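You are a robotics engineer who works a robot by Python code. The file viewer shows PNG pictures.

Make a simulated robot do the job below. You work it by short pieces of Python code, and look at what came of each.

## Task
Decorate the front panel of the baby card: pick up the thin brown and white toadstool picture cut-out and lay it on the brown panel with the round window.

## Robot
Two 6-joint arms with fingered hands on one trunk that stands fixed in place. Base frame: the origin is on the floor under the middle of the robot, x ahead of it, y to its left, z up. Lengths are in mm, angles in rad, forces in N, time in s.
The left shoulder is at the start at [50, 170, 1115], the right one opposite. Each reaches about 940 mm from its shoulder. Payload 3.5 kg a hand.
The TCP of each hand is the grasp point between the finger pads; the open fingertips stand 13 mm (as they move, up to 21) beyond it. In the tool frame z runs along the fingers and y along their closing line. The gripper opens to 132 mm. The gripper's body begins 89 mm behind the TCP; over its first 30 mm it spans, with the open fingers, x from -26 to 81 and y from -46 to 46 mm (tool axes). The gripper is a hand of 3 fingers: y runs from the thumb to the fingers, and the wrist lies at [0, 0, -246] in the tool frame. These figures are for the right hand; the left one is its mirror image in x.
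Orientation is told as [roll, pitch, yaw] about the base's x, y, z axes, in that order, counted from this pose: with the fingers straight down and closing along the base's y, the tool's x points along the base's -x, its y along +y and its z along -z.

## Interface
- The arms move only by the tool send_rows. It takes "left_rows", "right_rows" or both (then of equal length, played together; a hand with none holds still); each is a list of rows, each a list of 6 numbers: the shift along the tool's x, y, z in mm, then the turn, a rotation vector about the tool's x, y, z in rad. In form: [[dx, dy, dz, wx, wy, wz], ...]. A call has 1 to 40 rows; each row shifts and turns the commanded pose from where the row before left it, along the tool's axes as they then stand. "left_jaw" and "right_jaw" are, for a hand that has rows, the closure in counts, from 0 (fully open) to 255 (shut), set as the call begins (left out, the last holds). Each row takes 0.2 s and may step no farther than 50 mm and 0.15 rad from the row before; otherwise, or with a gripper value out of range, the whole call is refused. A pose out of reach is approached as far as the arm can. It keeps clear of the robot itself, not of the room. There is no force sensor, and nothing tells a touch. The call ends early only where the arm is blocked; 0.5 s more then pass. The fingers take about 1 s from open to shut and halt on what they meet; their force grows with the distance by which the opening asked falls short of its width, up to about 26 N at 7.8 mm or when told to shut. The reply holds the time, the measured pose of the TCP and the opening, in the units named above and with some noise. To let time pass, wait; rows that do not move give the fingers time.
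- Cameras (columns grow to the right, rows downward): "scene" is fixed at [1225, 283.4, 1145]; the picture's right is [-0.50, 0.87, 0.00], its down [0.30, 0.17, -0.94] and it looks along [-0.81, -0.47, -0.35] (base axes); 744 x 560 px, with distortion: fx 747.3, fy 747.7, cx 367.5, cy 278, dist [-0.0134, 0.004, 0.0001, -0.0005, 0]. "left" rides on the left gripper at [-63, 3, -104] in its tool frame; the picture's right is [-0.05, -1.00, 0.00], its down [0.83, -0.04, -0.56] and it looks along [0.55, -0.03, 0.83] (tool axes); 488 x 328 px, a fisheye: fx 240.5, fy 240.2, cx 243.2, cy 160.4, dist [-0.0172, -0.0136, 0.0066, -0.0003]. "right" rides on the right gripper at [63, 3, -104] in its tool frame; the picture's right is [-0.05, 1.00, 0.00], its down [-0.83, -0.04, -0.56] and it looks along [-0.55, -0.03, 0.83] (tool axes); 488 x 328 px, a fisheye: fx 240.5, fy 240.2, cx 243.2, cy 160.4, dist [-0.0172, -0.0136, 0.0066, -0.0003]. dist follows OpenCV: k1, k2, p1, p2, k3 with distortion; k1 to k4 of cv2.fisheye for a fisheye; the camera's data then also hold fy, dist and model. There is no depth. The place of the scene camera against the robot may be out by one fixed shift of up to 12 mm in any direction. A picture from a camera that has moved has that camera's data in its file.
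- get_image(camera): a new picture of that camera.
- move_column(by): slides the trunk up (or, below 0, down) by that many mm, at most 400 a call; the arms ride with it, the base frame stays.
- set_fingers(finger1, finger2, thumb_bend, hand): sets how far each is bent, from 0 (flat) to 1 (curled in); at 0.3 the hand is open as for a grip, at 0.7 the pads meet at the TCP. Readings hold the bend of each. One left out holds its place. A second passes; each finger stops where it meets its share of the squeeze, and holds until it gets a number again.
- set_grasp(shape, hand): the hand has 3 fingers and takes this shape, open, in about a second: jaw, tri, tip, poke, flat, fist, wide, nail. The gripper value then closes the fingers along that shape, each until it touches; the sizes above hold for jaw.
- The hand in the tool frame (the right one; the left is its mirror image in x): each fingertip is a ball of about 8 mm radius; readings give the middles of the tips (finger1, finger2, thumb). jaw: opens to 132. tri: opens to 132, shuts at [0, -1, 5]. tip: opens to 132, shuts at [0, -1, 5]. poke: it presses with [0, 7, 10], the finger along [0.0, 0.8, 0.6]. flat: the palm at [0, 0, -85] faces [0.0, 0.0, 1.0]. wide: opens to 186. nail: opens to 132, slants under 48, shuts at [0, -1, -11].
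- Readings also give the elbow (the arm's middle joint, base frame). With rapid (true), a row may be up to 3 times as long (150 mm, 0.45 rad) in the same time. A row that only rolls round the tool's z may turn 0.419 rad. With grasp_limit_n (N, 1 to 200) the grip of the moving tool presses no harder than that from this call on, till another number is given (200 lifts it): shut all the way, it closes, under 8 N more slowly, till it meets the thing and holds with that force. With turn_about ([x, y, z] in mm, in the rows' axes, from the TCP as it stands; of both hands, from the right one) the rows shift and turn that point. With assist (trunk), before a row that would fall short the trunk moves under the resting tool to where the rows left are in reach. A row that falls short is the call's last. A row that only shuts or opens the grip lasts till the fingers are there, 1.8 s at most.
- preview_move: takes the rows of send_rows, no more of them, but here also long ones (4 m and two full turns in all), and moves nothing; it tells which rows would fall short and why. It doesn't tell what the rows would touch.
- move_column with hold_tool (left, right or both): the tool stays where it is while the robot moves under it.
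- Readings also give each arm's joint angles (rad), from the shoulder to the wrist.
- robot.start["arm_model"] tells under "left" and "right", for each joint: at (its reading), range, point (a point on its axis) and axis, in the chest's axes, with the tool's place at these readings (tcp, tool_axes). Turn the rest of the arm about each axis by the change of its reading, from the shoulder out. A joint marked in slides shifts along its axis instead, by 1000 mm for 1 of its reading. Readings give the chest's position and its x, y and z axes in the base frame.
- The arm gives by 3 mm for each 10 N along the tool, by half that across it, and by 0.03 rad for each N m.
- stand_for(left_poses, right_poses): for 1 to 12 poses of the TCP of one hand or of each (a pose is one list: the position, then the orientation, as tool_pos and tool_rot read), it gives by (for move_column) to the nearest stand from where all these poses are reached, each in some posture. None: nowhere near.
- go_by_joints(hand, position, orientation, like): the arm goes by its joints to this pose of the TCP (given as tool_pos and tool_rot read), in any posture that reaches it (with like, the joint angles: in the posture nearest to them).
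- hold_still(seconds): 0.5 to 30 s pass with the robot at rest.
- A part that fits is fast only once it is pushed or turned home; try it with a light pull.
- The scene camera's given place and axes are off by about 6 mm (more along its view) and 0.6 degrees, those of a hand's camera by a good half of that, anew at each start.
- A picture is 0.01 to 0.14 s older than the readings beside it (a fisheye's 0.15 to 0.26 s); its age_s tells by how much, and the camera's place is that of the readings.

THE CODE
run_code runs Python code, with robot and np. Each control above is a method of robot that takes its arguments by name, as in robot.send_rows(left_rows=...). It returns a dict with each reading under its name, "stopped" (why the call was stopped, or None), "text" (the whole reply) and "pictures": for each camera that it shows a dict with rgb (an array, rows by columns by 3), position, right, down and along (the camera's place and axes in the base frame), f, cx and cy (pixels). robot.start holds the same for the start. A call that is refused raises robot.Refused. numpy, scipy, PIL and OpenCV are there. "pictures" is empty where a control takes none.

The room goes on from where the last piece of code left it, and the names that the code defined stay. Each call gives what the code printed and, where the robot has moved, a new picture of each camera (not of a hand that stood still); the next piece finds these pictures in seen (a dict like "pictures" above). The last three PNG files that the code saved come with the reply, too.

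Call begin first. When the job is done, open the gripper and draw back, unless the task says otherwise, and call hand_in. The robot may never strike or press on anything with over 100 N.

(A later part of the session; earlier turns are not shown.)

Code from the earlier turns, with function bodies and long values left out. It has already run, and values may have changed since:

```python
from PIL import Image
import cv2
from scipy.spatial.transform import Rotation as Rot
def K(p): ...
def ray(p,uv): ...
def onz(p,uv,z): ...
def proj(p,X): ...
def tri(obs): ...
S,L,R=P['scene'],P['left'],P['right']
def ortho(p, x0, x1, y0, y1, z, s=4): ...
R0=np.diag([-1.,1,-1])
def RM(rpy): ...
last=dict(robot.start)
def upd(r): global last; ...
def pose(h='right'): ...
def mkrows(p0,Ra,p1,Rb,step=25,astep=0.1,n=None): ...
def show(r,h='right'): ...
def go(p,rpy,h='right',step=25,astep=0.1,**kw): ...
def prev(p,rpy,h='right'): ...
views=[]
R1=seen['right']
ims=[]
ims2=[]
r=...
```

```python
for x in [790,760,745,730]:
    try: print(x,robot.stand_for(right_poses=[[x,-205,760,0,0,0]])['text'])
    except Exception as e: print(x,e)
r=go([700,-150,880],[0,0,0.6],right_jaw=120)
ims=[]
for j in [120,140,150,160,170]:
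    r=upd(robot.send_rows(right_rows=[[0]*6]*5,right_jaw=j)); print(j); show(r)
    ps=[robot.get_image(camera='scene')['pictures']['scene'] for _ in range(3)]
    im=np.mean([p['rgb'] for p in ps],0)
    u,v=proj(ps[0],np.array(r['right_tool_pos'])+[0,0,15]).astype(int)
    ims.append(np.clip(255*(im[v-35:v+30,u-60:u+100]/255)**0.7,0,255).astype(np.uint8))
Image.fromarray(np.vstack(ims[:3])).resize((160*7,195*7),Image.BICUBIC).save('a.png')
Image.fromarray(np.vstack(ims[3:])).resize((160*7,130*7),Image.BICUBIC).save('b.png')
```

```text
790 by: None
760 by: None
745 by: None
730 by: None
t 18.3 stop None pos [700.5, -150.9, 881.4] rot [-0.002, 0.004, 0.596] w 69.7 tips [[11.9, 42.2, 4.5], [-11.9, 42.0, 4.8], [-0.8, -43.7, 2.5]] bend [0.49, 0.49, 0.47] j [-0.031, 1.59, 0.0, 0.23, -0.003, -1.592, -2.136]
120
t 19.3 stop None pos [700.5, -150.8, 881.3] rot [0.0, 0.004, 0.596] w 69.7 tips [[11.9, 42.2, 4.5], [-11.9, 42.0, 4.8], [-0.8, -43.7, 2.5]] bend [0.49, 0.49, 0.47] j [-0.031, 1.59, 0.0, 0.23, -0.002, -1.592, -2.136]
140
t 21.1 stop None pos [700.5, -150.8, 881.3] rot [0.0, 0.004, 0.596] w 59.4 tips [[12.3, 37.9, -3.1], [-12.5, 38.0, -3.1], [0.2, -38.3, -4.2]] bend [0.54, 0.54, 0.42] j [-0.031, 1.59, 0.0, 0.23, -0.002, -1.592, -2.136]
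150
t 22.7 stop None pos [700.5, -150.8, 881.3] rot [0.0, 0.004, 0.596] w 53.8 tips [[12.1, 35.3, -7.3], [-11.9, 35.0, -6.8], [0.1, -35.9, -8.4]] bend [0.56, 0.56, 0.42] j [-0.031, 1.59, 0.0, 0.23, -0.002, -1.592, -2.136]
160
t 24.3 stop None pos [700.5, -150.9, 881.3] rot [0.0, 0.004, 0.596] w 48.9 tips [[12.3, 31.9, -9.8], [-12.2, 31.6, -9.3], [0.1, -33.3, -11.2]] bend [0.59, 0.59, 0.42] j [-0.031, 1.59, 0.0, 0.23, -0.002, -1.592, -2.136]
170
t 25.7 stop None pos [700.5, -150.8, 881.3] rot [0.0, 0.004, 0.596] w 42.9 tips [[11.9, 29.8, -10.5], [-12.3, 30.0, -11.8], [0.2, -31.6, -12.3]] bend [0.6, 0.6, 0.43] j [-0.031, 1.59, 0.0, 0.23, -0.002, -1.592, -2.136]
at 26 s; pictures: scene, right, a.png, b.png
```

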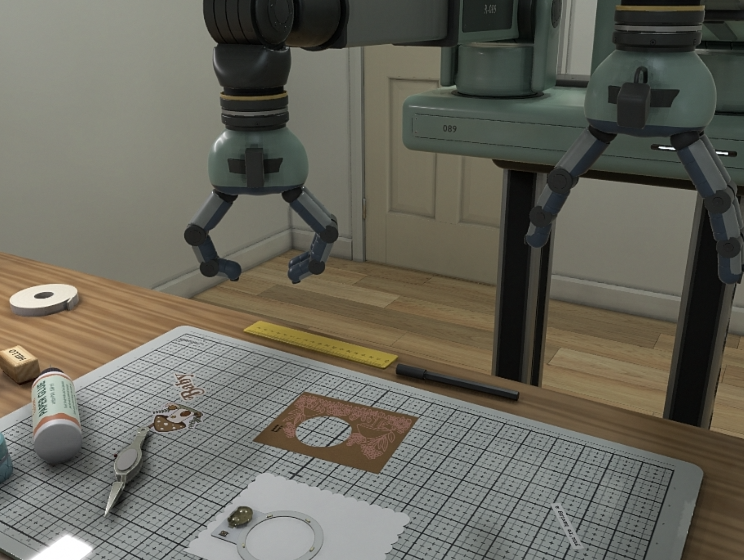

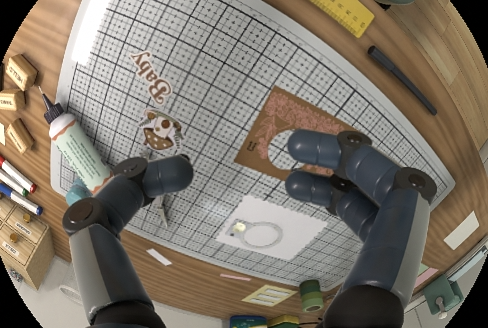

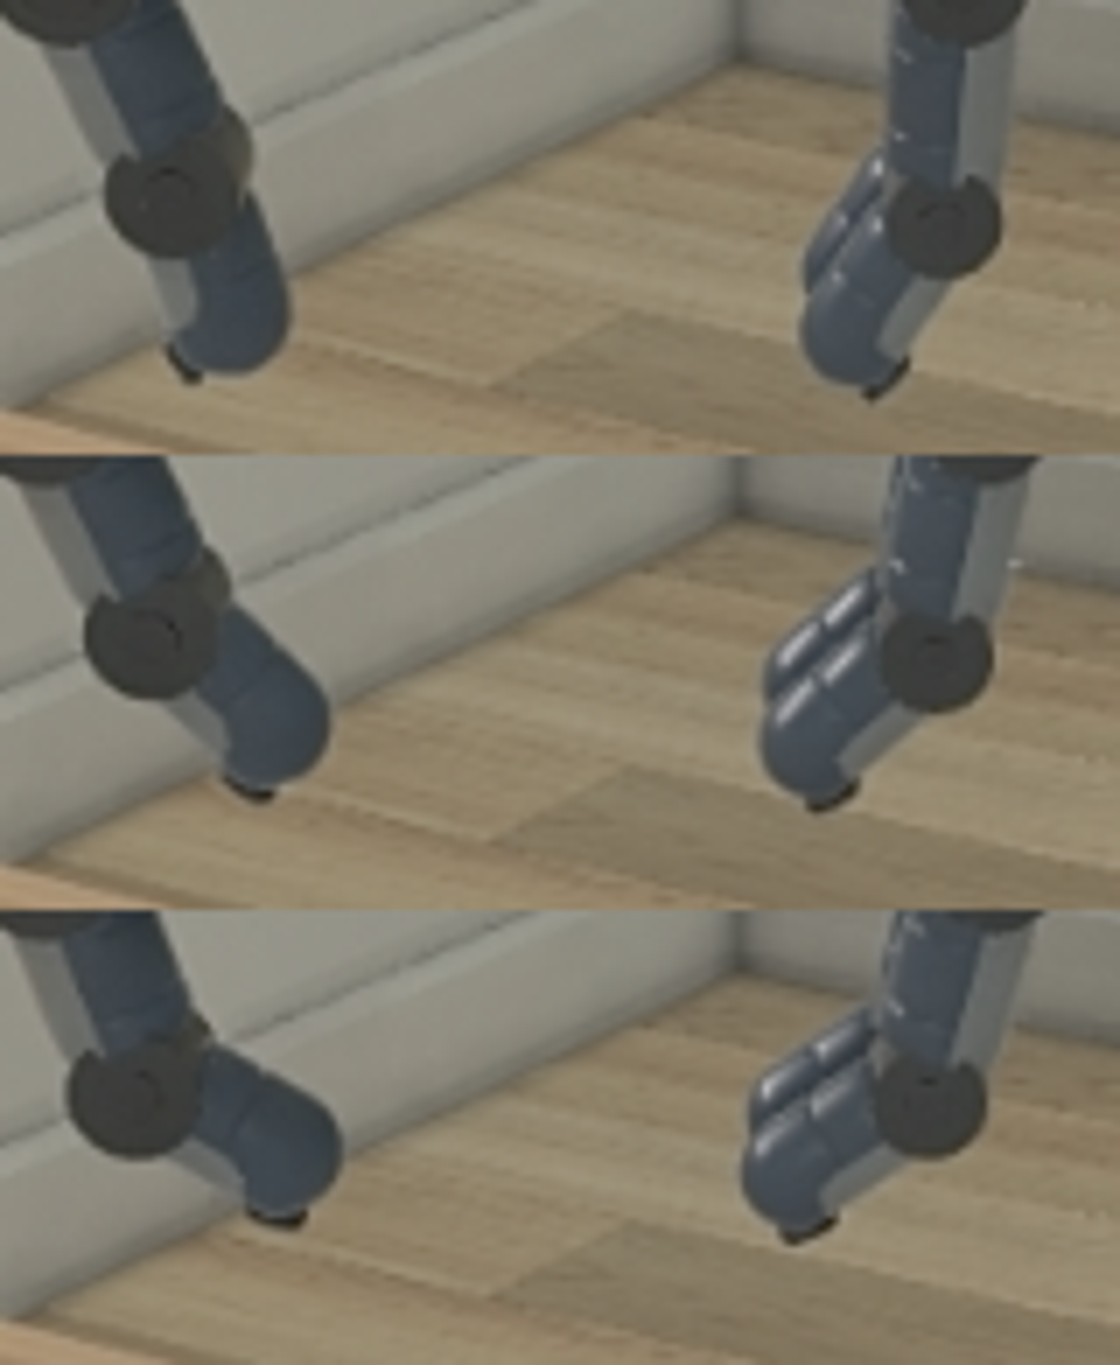

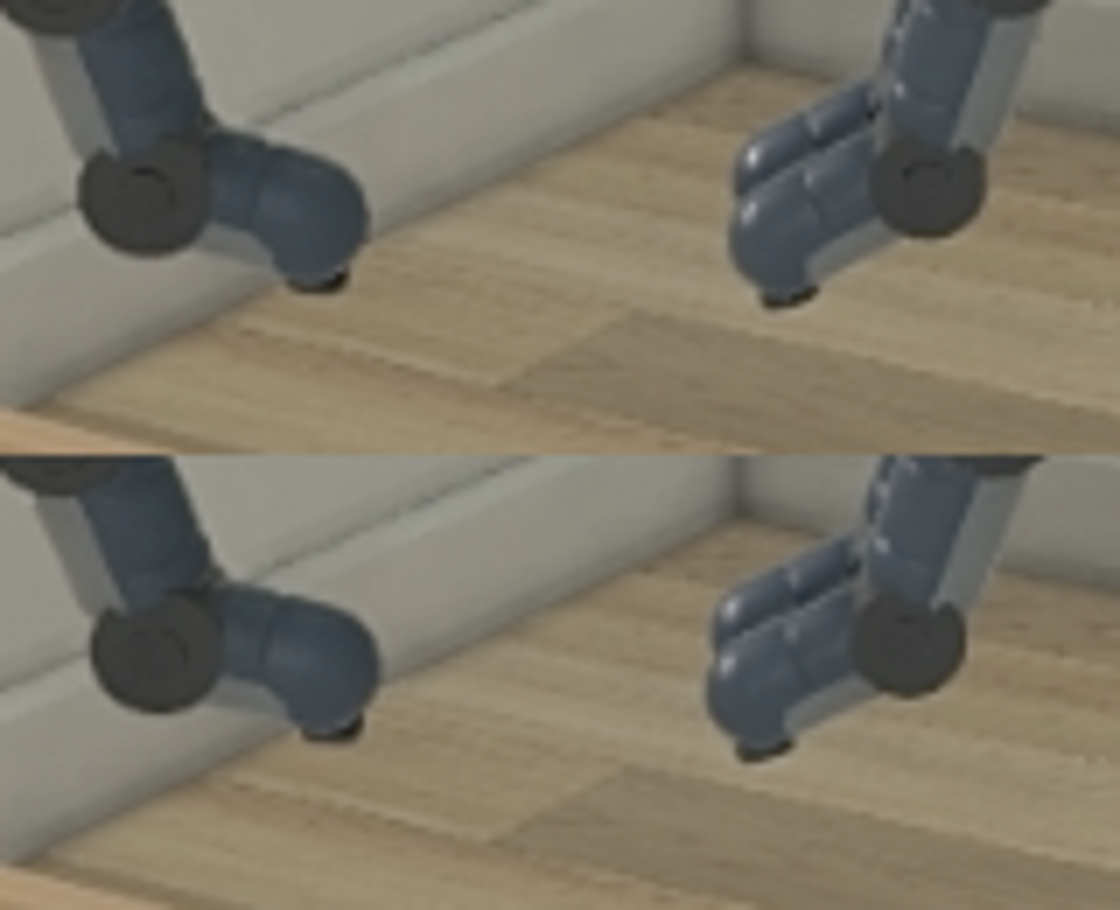

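```python
for x in [720,700,680,650]:
    print(x,robot.stand_for(right_poses=[[x,-205,760,0,0,0]])['text'])
for pt in [-0.2,-0.3,-0.4,-0.5]:
    print(pt,robot.stand_for(right_poses=[[790,-205,765,0,pt,0]])['text'])
for x in [790,740,720,700]:
    print(x); prev([x,-205,762],[0,0,0])
print('tilt'); prev([790,-205,770],[0,-0.3,0])
```

```text
720 by: None
700 by: -100.0
680 by: -100.0
650 by: -100.0
-0.2 by: None
-0.3 by: None
-0.4 by: -100.0
-0.5 by: -100.0
790
right hand would fall short: row 4, 5, 6, 7 (row 4: joint 3 at its end (1 is at the shoulder); short by 8.0 mm and 0.035 rad; no clear posture reaches the last pose from here; it does with the tool turned by [0.0, -0.524, 0.0] rad about the base axes; with assist the robot looks for a place from which the rows are in reach)
right fingertips at the last pose, as now bent (base frame): [[776.0, -174.0, 772.0], [800.0, -174.0, 773.0], [789.0, -235.0, 773.0]]
740
every row is in reach
right fingertips at the last pose, as now bent (base frame): [[727.0, -174.0, 772.0], [751.0, -174.0, 772.0], [739.0, -235.0, 773.0]]
720
every row is in reach
right fingertips at the last pose, as now bent (base frame): [[707.0, -174.0, 772.0], [731.0, -174.0, 772.0], [719.0, -235.0, 773.0]]
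700
every row is in reach
right fingertips at the last pose, as now bent (base frame): [[687.0, -174.0, 772.0], [711.0, -174.0, 772.0], [699.0, -235.0, 773.0]]
tilt
every row is in reach
right fingertips at the last pose, as now bent (base frame): [[774.0, -174.0, 776.0], [797.0, -174.0, 783.0], [785.0, -235.0, 781.0]]
at 26 s; pictures: scene
```

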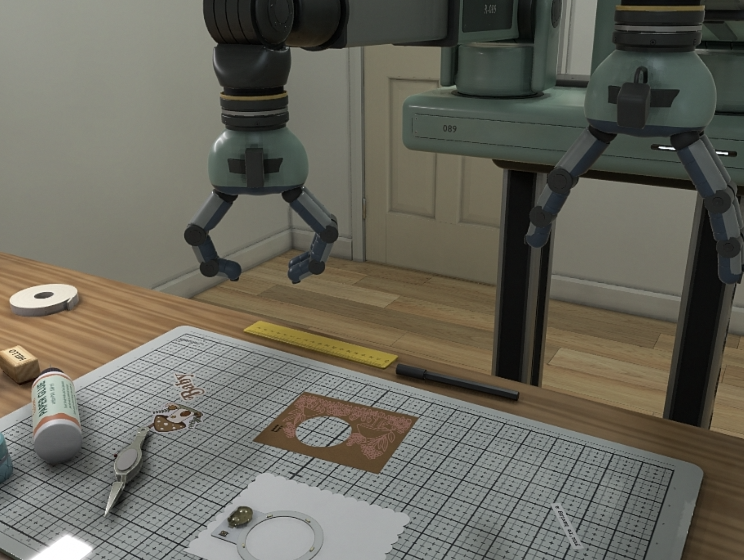

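```python
views.append((seen['right'],dict(last))) if 'right' in seen else None
r=upd(robot.set_grasp(shape='poke',hand='right')); show(r); print(r['text'])
p=robot.get_image(camera='scene')['pictures']['scene']
Image.fromarray(p['rgb'][130:340,170:380]).resize((1050,1050),Image.BICUBIC).save('a.png')
```

```text
t 27.3 stop None pos [700.5, -150.8, 881.3] rot [0.0, 0.004, 0.596] w 0.0 tips [[11.9, 16.1, -18.5], [-12.6, 16.2, -19.3], [0.2, 28.4, -12.8]] bend [0.73, 0.73, 1.0] j [-0.031, 1.59, 0.0, 0.23, -0.002, -1.592, -2.136]
time: 27.3
left_tool_pos: [648.5, 172.2, 953.5]
left_tool_rot: [0.001, -0.001, 0.0]
left_grip_width: 131.8
left_shape: jaw
left_bend: [0.3, 0.3, 0.3]
left_fingertips: [[-12.3, 73.3, 5.4], [11.8, 74.3, 5.7], [0.6, -75.0, 4.0]]
left_joint angles: [0.003, 1.712, 0.0, 0.183, 0.0, -1.712, 1.566]
left_elbow: [546.6, 172.9, 1184.9]
right_tool_pos: [700.5, -150.8, 881.3]
right_tool_rot: [0.0, 0.004, 0.596]
right_grip_width: 0.0
right_shape: poke
right_bend: [0.73, 0.73, 1.0]
right_fingertips: [[11.9, 16.1, -18.5], [-12.6, 16.2, -19.3], [0.2, 28.4, -12.8]]
right_joint angles: [-0.031, 1.59, 0.0, 0.23, -0.002, -1.592, -2.136]
right_elbow: [598.2, -154.7, 1126.0]
trunk travel left (down, up): [-600.0, 110.0]
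chest position: [1.1, -0.2, 1114.3]
chest axes: [[1.0, 0.0, -0.0004], [0.0, 1.0, 0.0], [0.0004, 0.0, 1.0]]
at 27 s; pictures: scene, right, a.png
```

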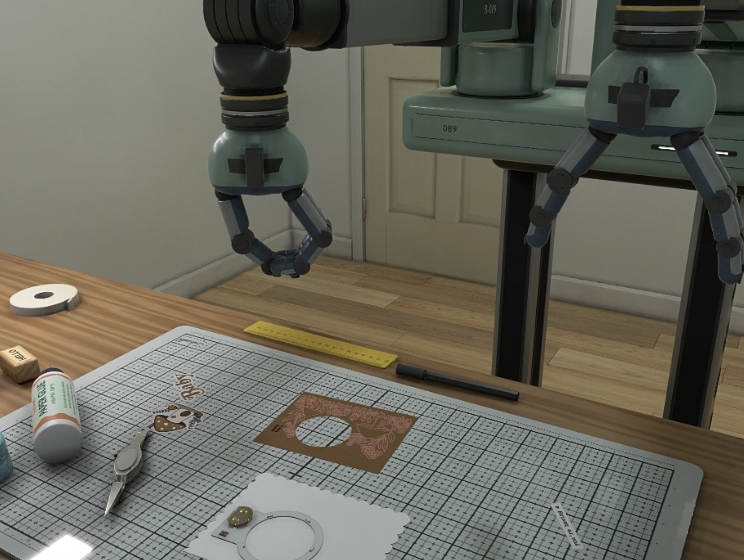

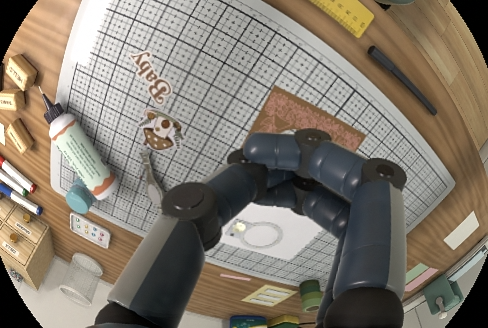

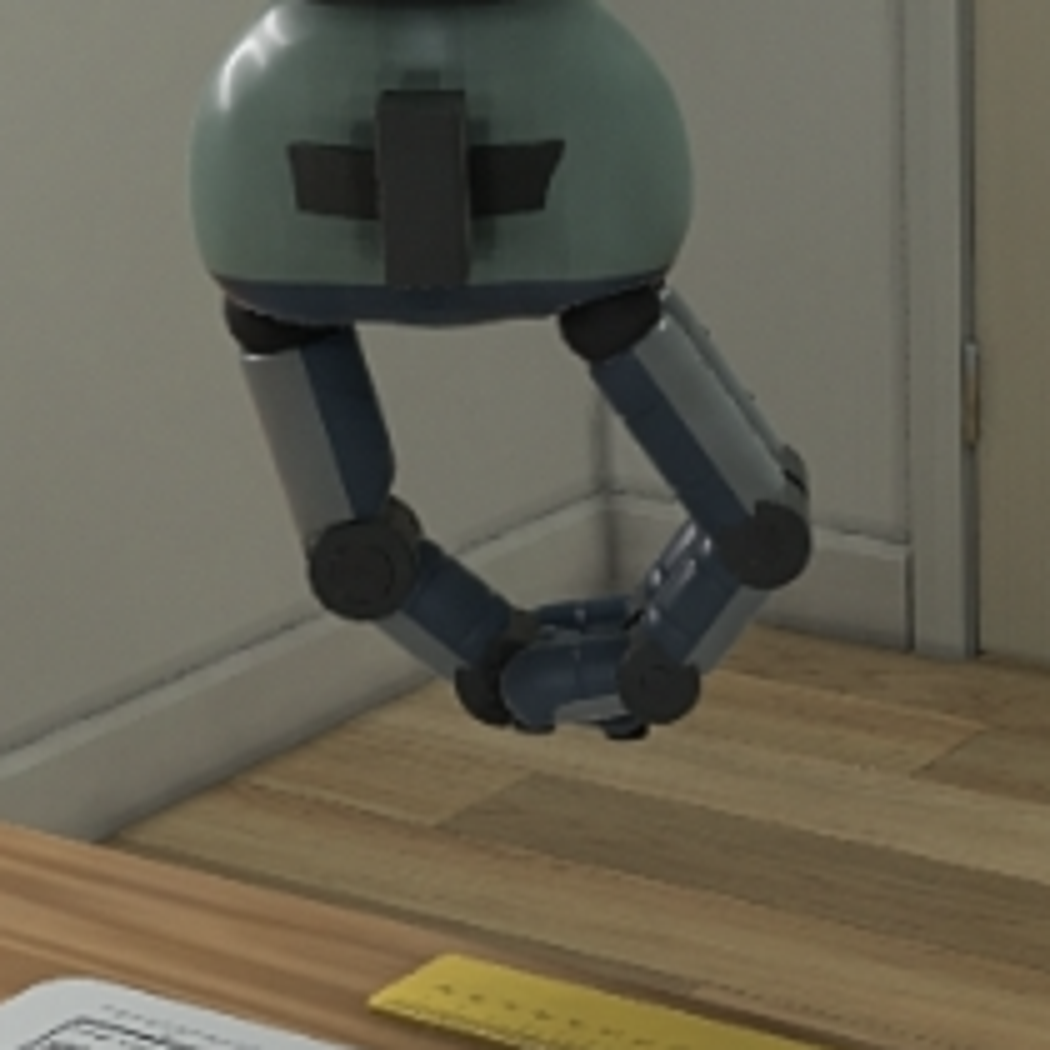

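```python
r=upd(robot.hold_still(seconds=1)); show(r)
r=upd(robot.set_grasp(shape='jaw',hand='right')); show(r)
r=upd(robot.hold_still(seconds=1)); show(r)
r=upd(robot.set_grasp(shape='poke',hand='right')); show(r)
r=upd(robot.hold_still(seconds=1.5)); show(r)
p=robot.get_image(camera='scene')['pictures']['scene']
Image.fromarray(p['rgb'][130:340,170:380]).resize((1050,1050),Image.BICUBIC).save('a.png')
```

```text
t 28.3 stop None pos [700.5, -150.9, 881.3] rot [0.0, 0.004, 0.596] w 0.0 tips [[13.0, 15.9, -20.1], [-12.0, 15.4, -20.6], [0.2, 27.6, -17.0]] bend [0.73, 0.73, 1.0] j [-0.031, 1.59, 0.0, 0.23, -0.002, -1.592, -2.136]
t 29.2 stop None pos [700.5, -150.8, 881.3] rot [0.0, 0.004, 0.596] w 131.2 tips [[11.8, 73.1, 6.0], [-12.5, 72.9, 6.3], [1.5, -69.1, 6.9]] bend [0.31, 0.31, 0.32] j [-0.031, 1.59, 0.0, 0.23, -0.002, -1.592, -2.136]
t 30.2 stop None pos [700.5, -150.8, 881.3] rot [0.0, 0.004, 0.596] w 131.8 tips [[12.4, 74.1, 4.8], [-12.5, 73.6, 4.6], [-0.1, -74.8, 4.0]] bend [0.29, 0.29, 0.3] j [-0.031, 1.59, 0.0, 0.23, -0.002, -1.592, -2.136]
t 31.8 stop None pos [700.5, -150.8, 881.3] rot [0.0, 0.004, 0.596] w 0.0 tips [[12.2, 15.7, -19.1], [-11.6, 15.3, -19.7], [0.0, 27.4, -13.5]] bend [0.73, 0.73, 1.0] j [-0.031, 1.59, 0.0, 0.23, -0.002, -1.592, -2.136]
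t 33.3 stop None pos [700.5, -150.8, 881.3] rot [0.0, 0.004, 0.596] w 0.0 tips [[12.2, 16.7, -19.4], [-11.8, 15.3, -20.2], [-0.4, 26.8, -16.2]] bend [0.73, 0.73, 1.0] j [-0.031, 1.59, 0.0, 0.23, -0.002, -1.592, -2.136]
at 33 s; pictures: scene, a.png
```

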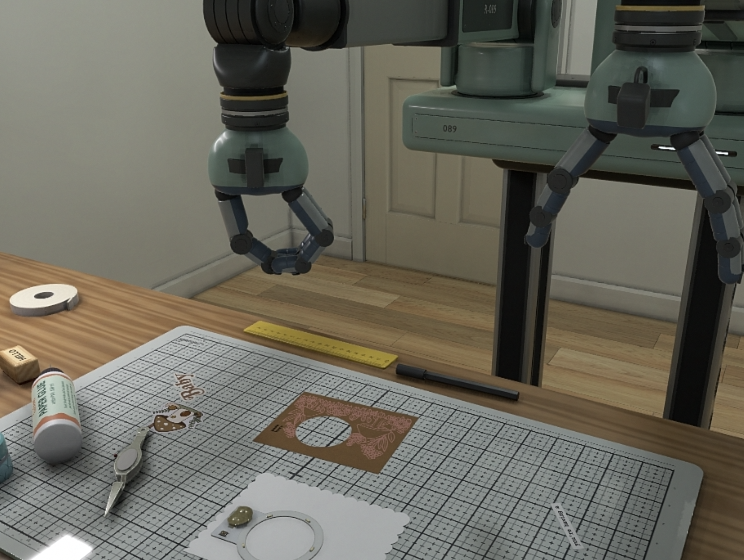

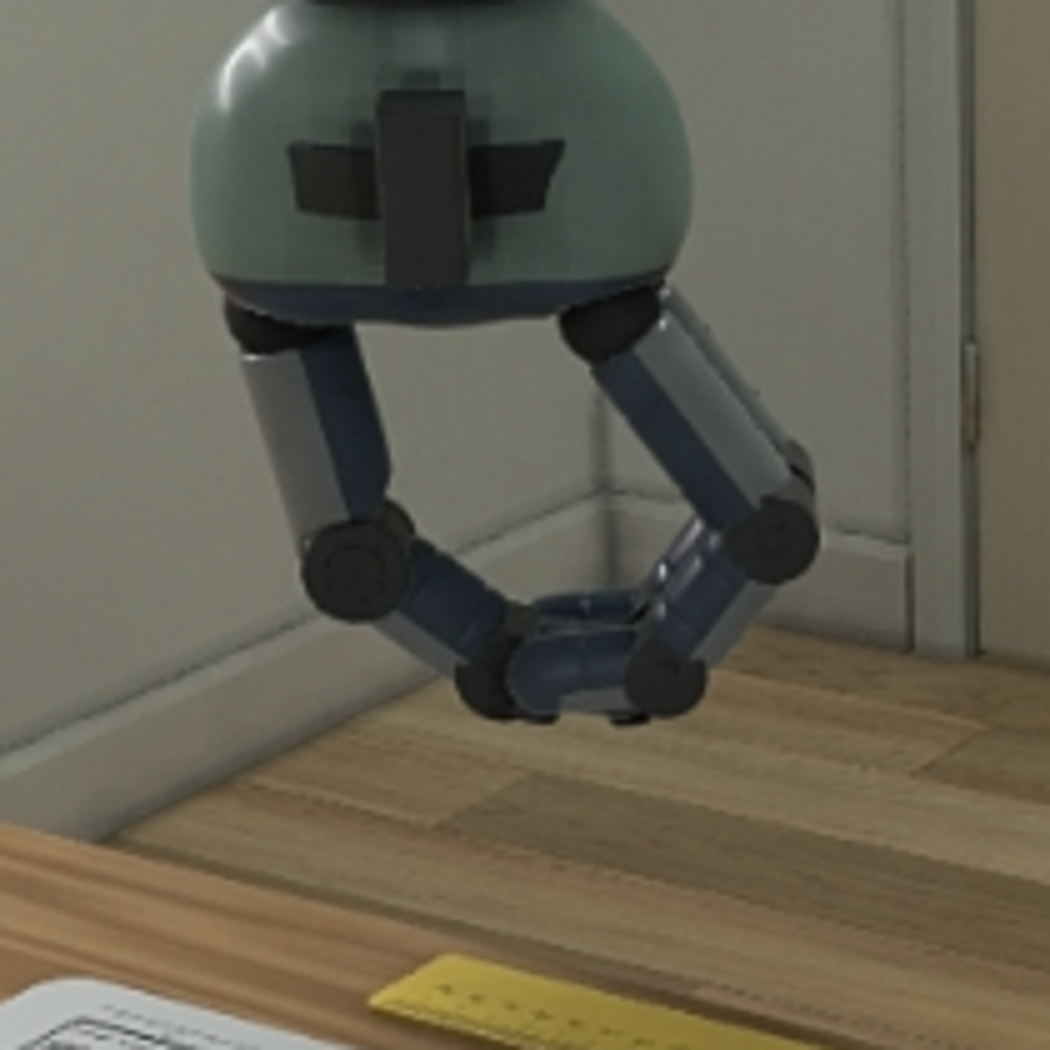

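```python
r=upd(robot.set_grasp(shape='jaw',hand='right'))
r=upd(robot.hold_still(seconds=1)); show(r)
r=go([680,-200,850],[0,0,-np.pi/2],astep=0.14)
views.append((robot.get_image(camera='right')['pictures']['right'],dict(last)))
for f,t in [(0.3,0.1),(0.25,0.0)]:
    r=upd(robot.set_fingers(finger1=f,finger2=f,thumb_bend=t,hand='right')); r=upd(robot.hold_still(seconds=1)); show(r)
p=robot.get_image(camera='scene')['pictures']['scene']
Image.fromarray(p['rgb'][130:380,100:350]).resize((1000,1000),Image.BICUBIC).save('a.png')
```

```text
t 35.2 stop None pos [700.5, -150.8, 881.3] rot [0.0, 0.004, 0.596] w 130.9 tips [[12.6, 74.1, 4.7], [-11.6, 74.3, 4.7], [0.1, -74.8, 4.9]] bend [0.3, 0.3, 0.3] j [-0.031, 1.59, 0.0, 0.23, -0.002, -1.592, -2.136]
t 38.9 stop None pos [679.8, -199.6, 848.6] rot [0.005, 0.005, -1.572] w 130.9 tips [[12.6, 74.1, 4.7], [-11.6, 74.3, 4.7], [0.1, -74.8, 4.9]] bend [0.3, 0.3, 0.3] j [0.047, 1.539, 0.0, 0.208, 0.003, -1.534, -0.047]
t 40.8 stop None pos [679.7, -199.7, 848.6] rot [0.005, 0.003, -1.572] w 150.9 tips [[12.6, 74.1, 4.7], [-11.6, 74.3, 4.7], [-0.1, -91.9, -5.8]] bend [0.3, 0.3, 0.09] j [0.047, 1.539, 0.0, 0.208, 0.003, -1.534, -0.049]
t 42.7 stop None pos [679.7, -199.7, 848.6] rot [0.005, 0.003, -1.572] w 160.3 tips [[11.7, 79.1, 3.0], [-12.0, 79.6, 2.8], [0.0, -95.2, -8.6]] bend [0.25, 0.25, 0.0] j [0.047, 1.539, 0.0, 0.208, 0.003, -1.534, -0.049]
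at 43 s; pictures: scene, right, a.png
```

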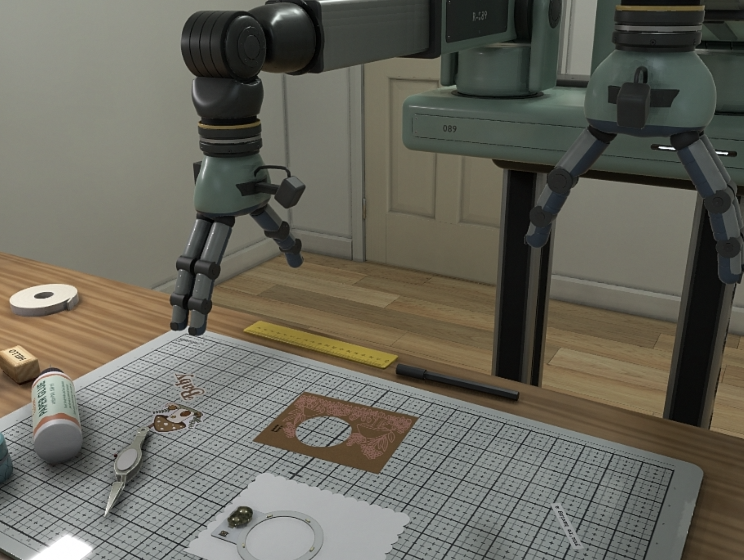

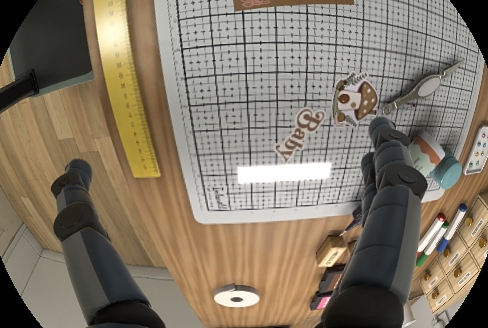

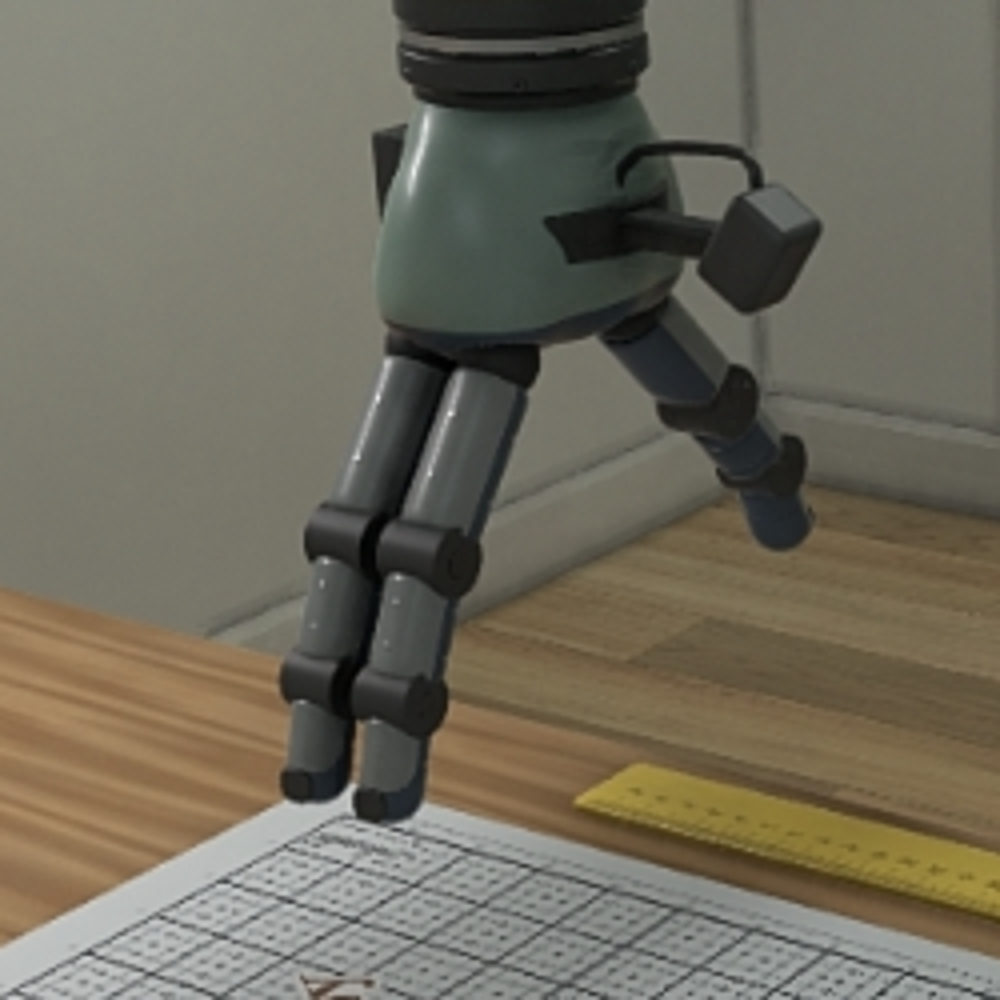

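```python
views.append((seen['right'],dict(last)))
r=go([611,-200,790],[0,0,-np.pi/2],step=15)
def step(d,n=1,pad=1,h='right',quiet=False,**kw):
    # d in base frame
    _,Ra=pose(h)
    v=Ra.T@np.array(d,float)/n
    r=upd(robot.send_rows(**{h+'_rows':[[*map(float,v),0,0,0]]*n+[[0]*6]*pad},**kw))
    if not quiet: show(r,h)
    return r
r=step([0,0,-10],2)
views.append((robot.get_image(camera='right')['pictures']['right'],dict(last)))
z0=r['right_tool_pos'][2]; c=0
for i in range(12):
    r=step([0,0,-1.5]); c+=1.5
    lag=r['right_tool_pos'][2]-(z0-c); print('   lag',round(lag,2))
    if lag>0.9 or np.mean([t[2] for t in r['right_fingertips'][:2]])<1.5: break
```

```text
t 44.7 stop None pos [609.4, -200.9, 792.1] rot [0.0, -0.002, -1.569] w 160.3 tips [[11.7, 79.1, 3.0], [-12.0, 79.6, 2.8], [0.0, -95.2, -8.6]] bend [0.25, 0.25, 0.0] j [0.054, 1.435, 0.0, 0.147, -0.002, -1.435, -0.054]
t 45.6 stop None pos [609.9, -201.6, 781.7] rot [-0.002, -0.002, -1.569] w 160.3 tips [[11.7, 79.1, 3.0], [-12.0, 79.6, 2.8], [0.0, -95.2, -8.6]] bend [0.25, 0.25, 0.0] j [0.054, 1.417, 0.0, 0.147, -0.002, -1.419, -0.054]
t 46.2 stop None pos [609.6, -200.2, 778.7] rot [-0.002, -0.002, -1.569] w 160.3 tips [[11.7, 79.1, 3.0], [-12.0, 79.6, 2.8], [0.0, -95.2, -8.6]] bend [0.25, 0.25, 0.0] j [0.054, 1.414, 0.0, 0.148, -0.002, -1.415, -0.054]
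   lag -1.5
t 46.7 stop None pos [609.7, -199.9, 776.5] rot [-0.002, -0.002, -1.569] w 160.3 tips [[11.7, 79.1, 3.0], [-12.0, 79.6, 2.8], [0.0, -95.2, -8.6]] bend [0.25, 0.25, 0.0] j [0.054, 1.41, 0.0, 0.148, -0.002, -1.412, -0.054]
   lag -2.2
t 47.2 stop None pos [610.7, -200.3, 775.9] rot [-0.002, -0.002, -1.569] w 160.3 tips [[11.7, 79.1, 3.0], [-12.0, 79.6, 2.8], [0.0, -95.2, -8.6]] bend [0.25, 0.25, 0.0] j [0.054, 1.407, 0.0, 0.148, -0.002, -1.408, -0.054]
   lag -1.3
t 47.6 stop None pos [611.0, -200.2, 774.6] rot [-0.002, -0.002, -1.569] w 160.3 tips [[11.7, 79.1, 3.0], [-12.0, 79.6, 2.8], [0.0, -95.2, -8.6]] bend [0.25, 0.25, 0.0] j [0.054, 1.405, 0.0, 0.15, -0.002, -1.407, -0.054]
   lag -1.1
t 48.2 stop None pos [610.0, -200.8, 771.8] rot [-0.002, -0.002, -1.569] w 160.3 tips [[11.7, 79.1, 3.0], [-12.0, 79.6, 2.8], [0.0, -95.2, -8.6]] bend [0.25, 0.25, 0.0] j [0.054, 1.401, 0.0, 0.148, -0.002, -1.403, -0.054]
   lag -2.4
t 48.9 stop None pos [611.3, -201.2, 770.3] rot [-0.002, -0.002, -1.569] w 160.3 tips [[11.7, 79.1, 3.0], [-12.0, 79.6, 2.8], [0.0, -95.2, -8.6]] bend [0.25, 0.25, 0.0] j [0.054, 1.4, 0.0, 0.15, -0.002, -1.4, -0.054]
   lag -2.4
t 49.4 stop None pos [607.9, -200.2, 769.5] rot [-0.002, -0.002, -1.569] w 160.3 tips [[11.7, 79.1, 3.0], [-12.0, 79.6, 2.8], [0.0, -95.2, -8.6]] bend [0.25, 0.25, 0.0] j [0.054, 1.396, 0.0, 0.148, -0.002, -1.398, -0.054]
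   lag -1.7
t 49.8 stop None pos [610.2, -200.4, 768.3] rot [-0.002, -0.002, -1.569] w 160.3 tips [[11.7, 79.1, 3.0], [-12.0, 79.6, 2.8], [0.0, -95.2, -8.6]] bend [0.25, 0.25, 0.0] j [0.054, 1.396, 0.0, 0.15, -0.002, -1.396, -0.054]
   lag -1.4
t 50.4 stop None pos [610.9, -201.0, 767.3] rot [-0.002, -0.002, -1.569] w 160.3 tips [[11.7, 79.1, 3.0], [-12.0, 79.6, 2.8], [0.0, -95.2, -8.6]] bend [0.25, 0.25, 0.0] j [0.056, 1.393, 0.0, 0.15, -0.002, -1.393, -0.056]
   lag -0.9
t 51.0 stop None pos [610.4, -201.6, 765.5] rot [0.002, -0.002, -1.569] w 160.8 tips [[11.8, 80.0, 3.2], [-12.3, 80.0, 2.8], [0.0, -95.2, -8.6]] bend [0.25, 0.25, 0.0] j [0.054, 1.389, 0.0, 0.15, -0.002, -1.388, -0.054]
   lag -1.2
t 51.5 stop None pos [610.4, -200.7, 764.1] rot [0.004, -0.002, -1.572] w 159.8 tips [[12.1, 78.4, 1.7], [-11.8, 78.6, 1.4], [0.0, -95.2, -8.6]] bend [0.26, 0.26, 0.0] j [0.054, 1.388, 0.0, 0.15, -0.002, -1.384, -0.054]
   lag -1.1
t 52.0 stop None pos [609.8, -200.9, 763.9] rot [0.006, -0.002, -1.572] w 160.0 tips [[12.1, 78.4, 1.7], [-11.8, 78.6, 1.4], [0.0, -95.2, -8.6]] bend [0.25, 0.26, 0.0] j [0.054, 1.388, 0.0, 0.15, -0.002, -1.381, -0.052]
   lag 0.2
at 52 s; pictures: scene, right
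```

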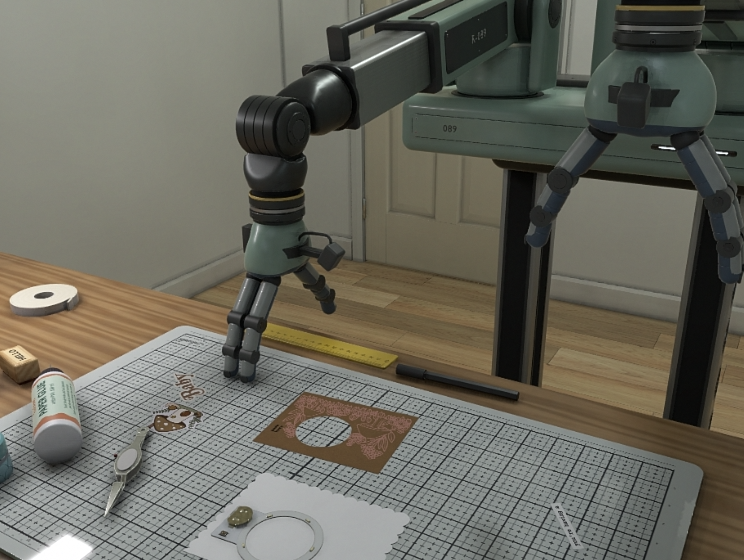

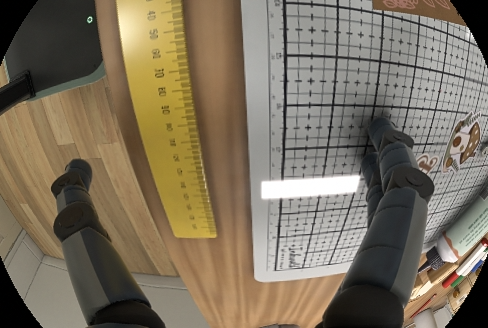

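```python
ZM=755.5
r=step([0,0,25],3)
r=go([708,-204,782],[0,0,-np.pi/2],step=15)
r=upd(robot.hold_still(seconds=0.5)); show(r)
def tipsb(h='right'):
    p,Ra=pose(h); return np.array([p+Ra@np.array(t) for t in last[h+'_fingertips']])
def img(cam='right'): return robot.get_image(camera=cam)['pictures'][cam]
def mark(o,X,x1,y1,s,c=(255,0,0)):
    for q in np.atleast_2d(X): cv2.drawMarker(o,(int(round((y1-q[1])*s)),int(round((x1-q[0])*s))),c,cv2.MARKER_CROSS,14,1)
    return o
def gridded(p,x0,x1,y0,y1,z,s):
    o=ortho(p,x0,x1,y0,y1,z,s).copy()
    for x in range(int(np.ceil(x0/20))*20,int(x1),20):
        v=int((x1-x)*s); cv2.line(o,(0,v),(12,v),(255,0,0),1); cv2.putText(o,str(x),(14,v+4),0,0.45,(255,0,0),1)
    for y in range(int(np.ceil(y0/20))*20,int(y1),20):
        u=int((y1-y)*s); cv2.line(o,(u,0),(u,12),(255,0,0),1); cv2.putText(o,str(y),(u-16,26),0,0.45,(255,0,0),1)
    return o
p=img(); print(tipsb())
Image.fromarray(mark(gridded(p,700,860,-290,-110,ZM,5),tipsb(),860,-110,5)).save('a.png')
Image.fromarray(mark(gridded(R1,700,860,-290,-110,ZM,5),tipsb(),860,-110,5)).save('b.png')
```

```text
t 53.1 stop None pos [610.2, -200.8, 786.1] rot [-0.002, -0.002, -1.572] w 161.1 tips [[12.7, 80.6, 2.8], [-12.9, 80.2, 3.7], [0.0, -95.2, -8.6]] bend [0.24, 0.24, 0.0] j [0.054, 1.426, 0.0, 0.147, -0.002, -1.428, -0.054]
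t 55.2 stop None pos [707.5, -201.8, 783.9] rot [-0.002, -0.002, -1.572] w 161.1 tips [[12.7, 80.6, 2.8], [-12.9, 80.2, 3.7], [0.0, -95.2, -8.6]] bend [0.25, 0.25, 0.0] j [0.049, 1.443, 0.0, 0.244, -0.002, -1.443, -0.049]
t 55.7 stop None pos [707.5, -201.8, 784.1] rot [-0.002, -0.002, -1.572] w 161.1 tips [[12.7, 80.6, 2.8], [-12.9, 80.2, 3.7], [0.0, -95.2, -8.6]] bend [0.25, 0.25, 0.0] j [0.049, 1.443, 0.0, 0.244, -0.002, -1.443, -0.049]
[[ 788.1 -189.2  781.1]
 [ 787.7 -214.8  780.3]
 [ 612.3 -201.7  792.9]]
at 56 s; pictures: scene, right, a.png, b.png
```

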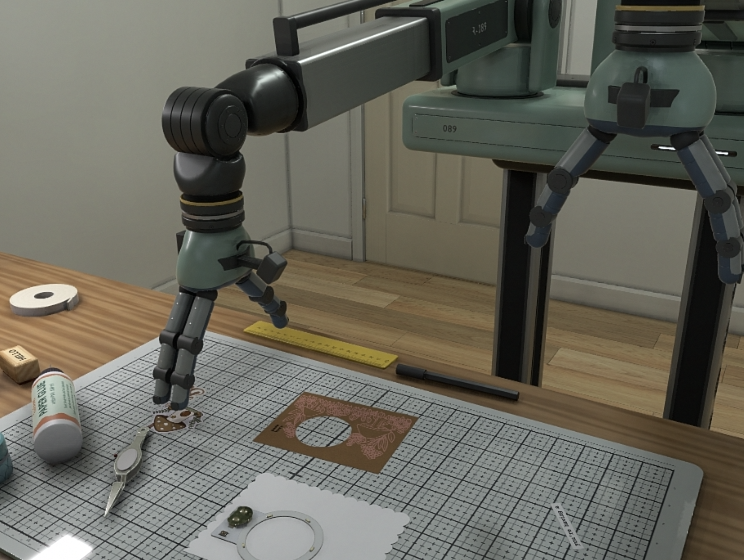

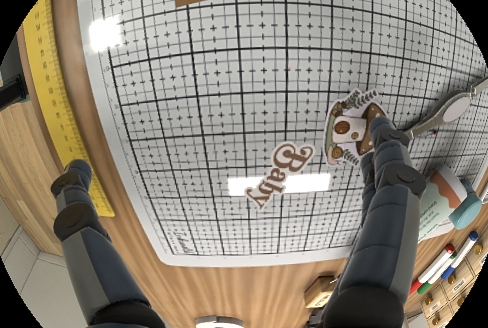

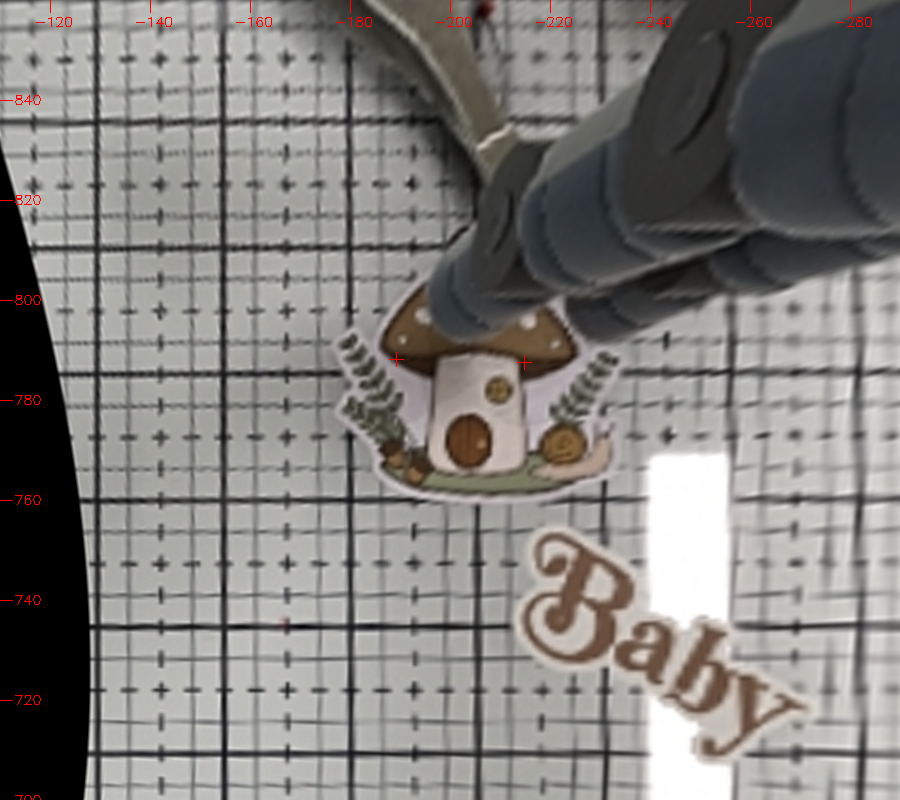

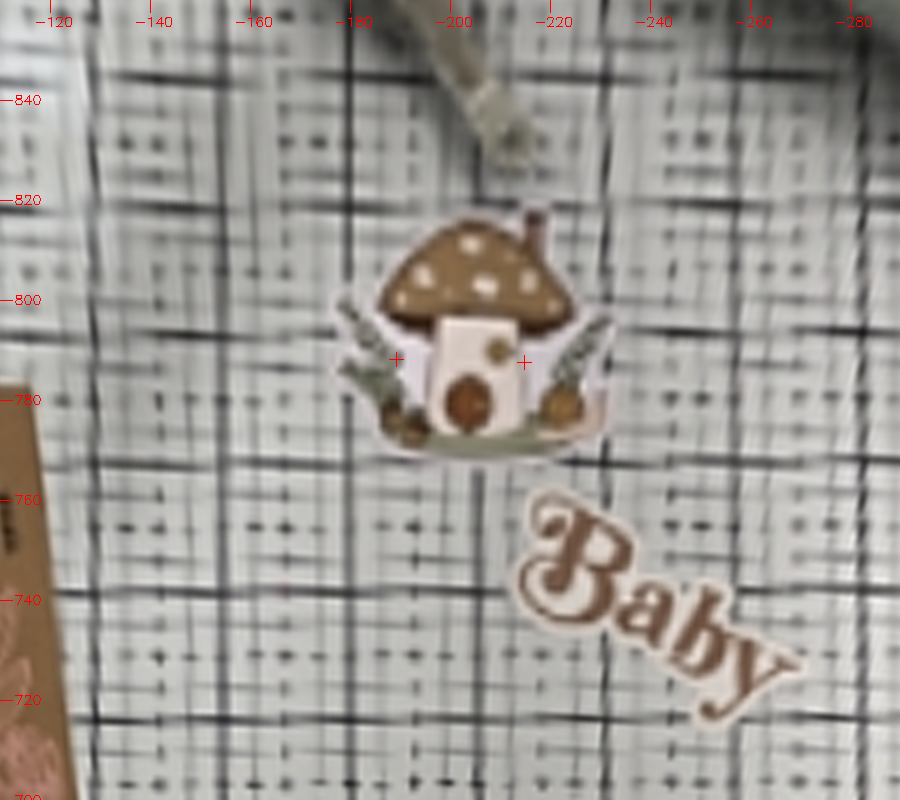

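```python
views.append((p,dict(last)))
r=step([-2,-3,-14],3)
for i in range(6):
    r=step([0,0,-1.3],pad=2)
    if r['right_tool_rot'][0]>0.0035: break
pa=img()
r=step([-2,12,0],4,pad=2)
pb=img()
Image.fromarray(np.hstack([mark(gridded(q,700,860,-270,-130,ZM,5),tipsb(),860,-130,5) for q in (pa,pb)])).save('a.png')
Image.fromarray(img('scene')['rgb'][360:460,120:240]).resize((960,800),Image.BICUBIC).save('b.png')
```

```text
t 56.6 stop None pos [706.3, -205.6, 768.4] rot [-0.002, -0.002, -1.572] w 161.1 tips [[12.7, 80.6, 2.8], [-12.9, 80.2, 3.7], [0.0, -95.2, -8.6]] bend [0.25, 0.25, 0.0] j [0.054, 1.421, 0.0, 0.244, -0.002, -1.422, -0.054]
t 57.4 stop None pos [707.2, -205.1, 767.1] rot [-0.002, -0.002, -1.572] w 161.1 tips [[12.7, 80.6, 2.8], [-12.9, 80.2, 3.7], [0.0, -95.2, -8.6]] bend [0.24, 0.25, 0.0] j [0.054, 1.419, 0.0, 0.246, -0.002, -1.419, -0.054]
t 58.0 stop None pos [707.2, -205.1, 767.0] rot [0.0, -0.002, -1.572] w 161.1 tips [[12.7, 80.6, 2.8], [-12.9, 80.2, 3.7], [0.0, -95.2, -8.6]] bend [0.24, 0.25, 0.0] j [0.054, 1.419, 0.0, 0.246, -0.002, -1.419, -0.054]
t 59.2 stop None pos [706.1, -206.9, 766.5] rot [0.003, -0.001, -1.571] w 162.0 tips [[12.4, 80.5, 1.9], [-12.4, 80.8, 2.7], [0.0, -95.2, -8.6]] bend [0.24, 0.24, 0.0] j [0.056, 1.415, 0.0, 0.244, -0.002, -1.414, -0.056]
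t 59.9 stop None pos [706.4, -206.9, 766.2] rot [0.008, 0.0, -1.571] w 161.9 tips [[12.3, 80.1, 2.1], [-12.5, 79.6, 1.5], [0.0, -95.2, -8.6]] bend [0.24, 0.24, 0.0] j [0.056, 1.415, 0.0, 0.244, -0.002, -1.408, -0.056]
t 61.7 stop None pos [703.7, -195.1, 764.9] rot [0.007, 0.0, -1.568] w 161.9 tips [[12.1, 80.6, 2.0], [-12.0, 80.9, 2.5], [0.0, -95.2, -8.6]] bend [0.23, 0.23, 0.0] j [0.038, 1.414, 0.0, 0.241, 0.0, -1.407, -0.042]
at 62 s; pictures: scene, right, a.png, b.png
```

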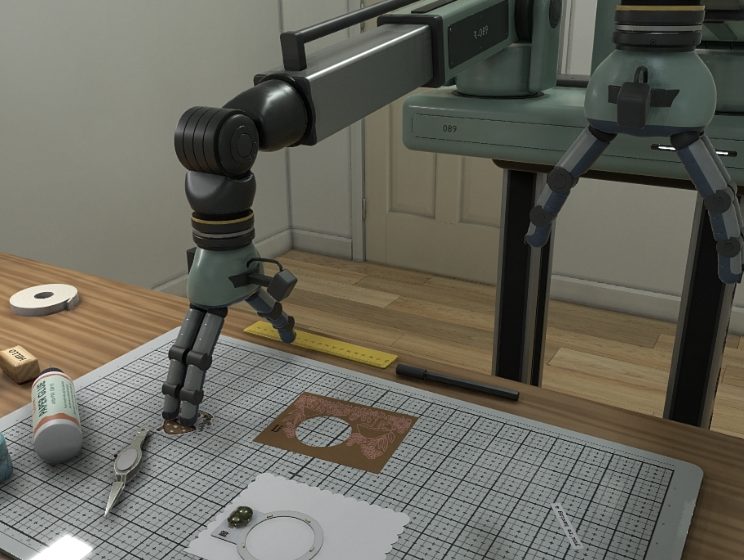

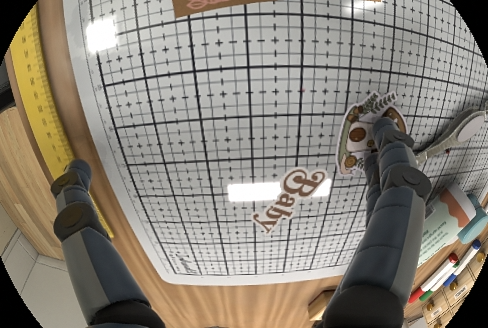

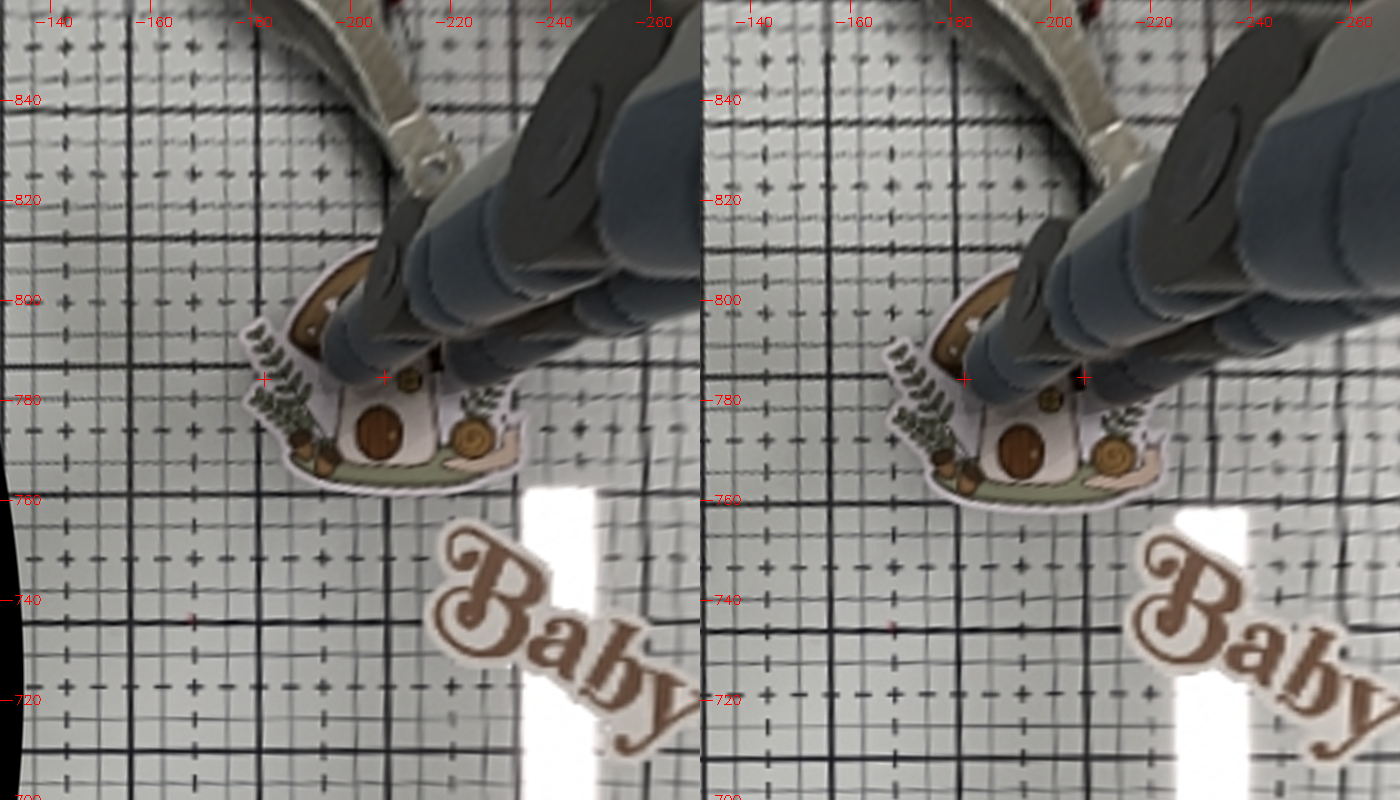

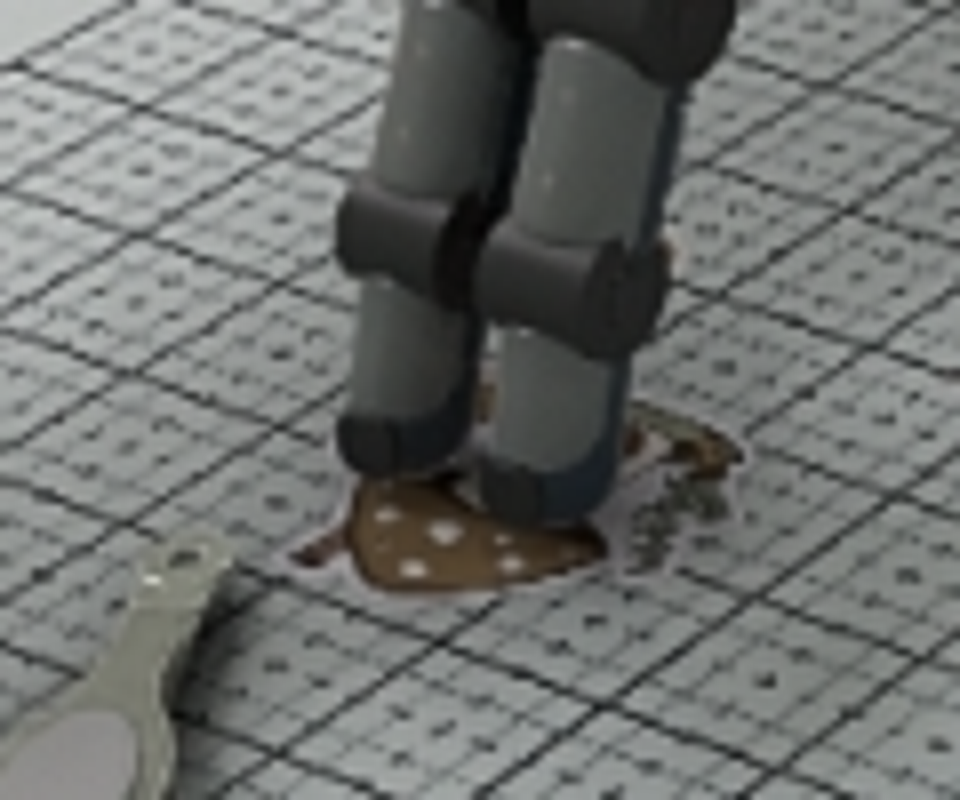

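```python
NOM={'right':RM([-0.002,-0.002,-1.572])}
def step(d,n=1,pad=1,h='right',quiet=False,**kw):
    v=NOM[h].T@np.array(d,float)/n
    r=upd(robot.send_rows(**{h+'_rows':[[*map(float,v),0,0,0]]*n+[[0]*6]*pad},**kw))
    if not quiet: show(r,h)
    return r
r=step([0,26,0],6)
r=step([-50,0,0],10)
pa=img()
r=step([-55,0,0],11)
pb=img()
Image.fromarray(np.hstack([gridded(q,620,800,-260,-100,ZM,4) for q in (pa,pb)])).save('a.png')
```

```text
t 63.5 stop None pos [703.3, -169.3, 764.9] rot [0.006, 0.002, -1.568] w 161.9 tips [[12.1, 80.6, 2.0], [-12.0, 80.9, 2.5], [0.0, -95.2, -8.6]] bend [0.23, 0.24, 0.0] j [-0.002, 1.415, 0.0, 0.241, 0.0, -1.41, -0.002]
t 66.0 stop None pos [654.2, -168.6, 763.8] rot [0.009, 0.002, -1.564] w 163.0 tips [[12.8, 81.3, 2.7], [-11.5, 82.4, 1.5], [0.0, -95.2, -8.6]] bend [0.23, 0.23, 0.0] j [-0.002, 1.401, 0.0, 0.192, 0.002, -1.395, -0.005]
t 68.7 stop None pos [599.7, -168.2, 764.7] rot [0.004, -0.001, -1.565] w 163.1 tips [[12.8, 81.3, 2.7], [-11.5, 82.4, 1.5], [0.0, -95.2, -8.6]] bend [0.23, 0.23, 0.0] j [-0.002, 1.384, 0.0, 0.138, 0.002, -1.379, -0.003]
at 69 s; pictures: scene, right, a.png
```

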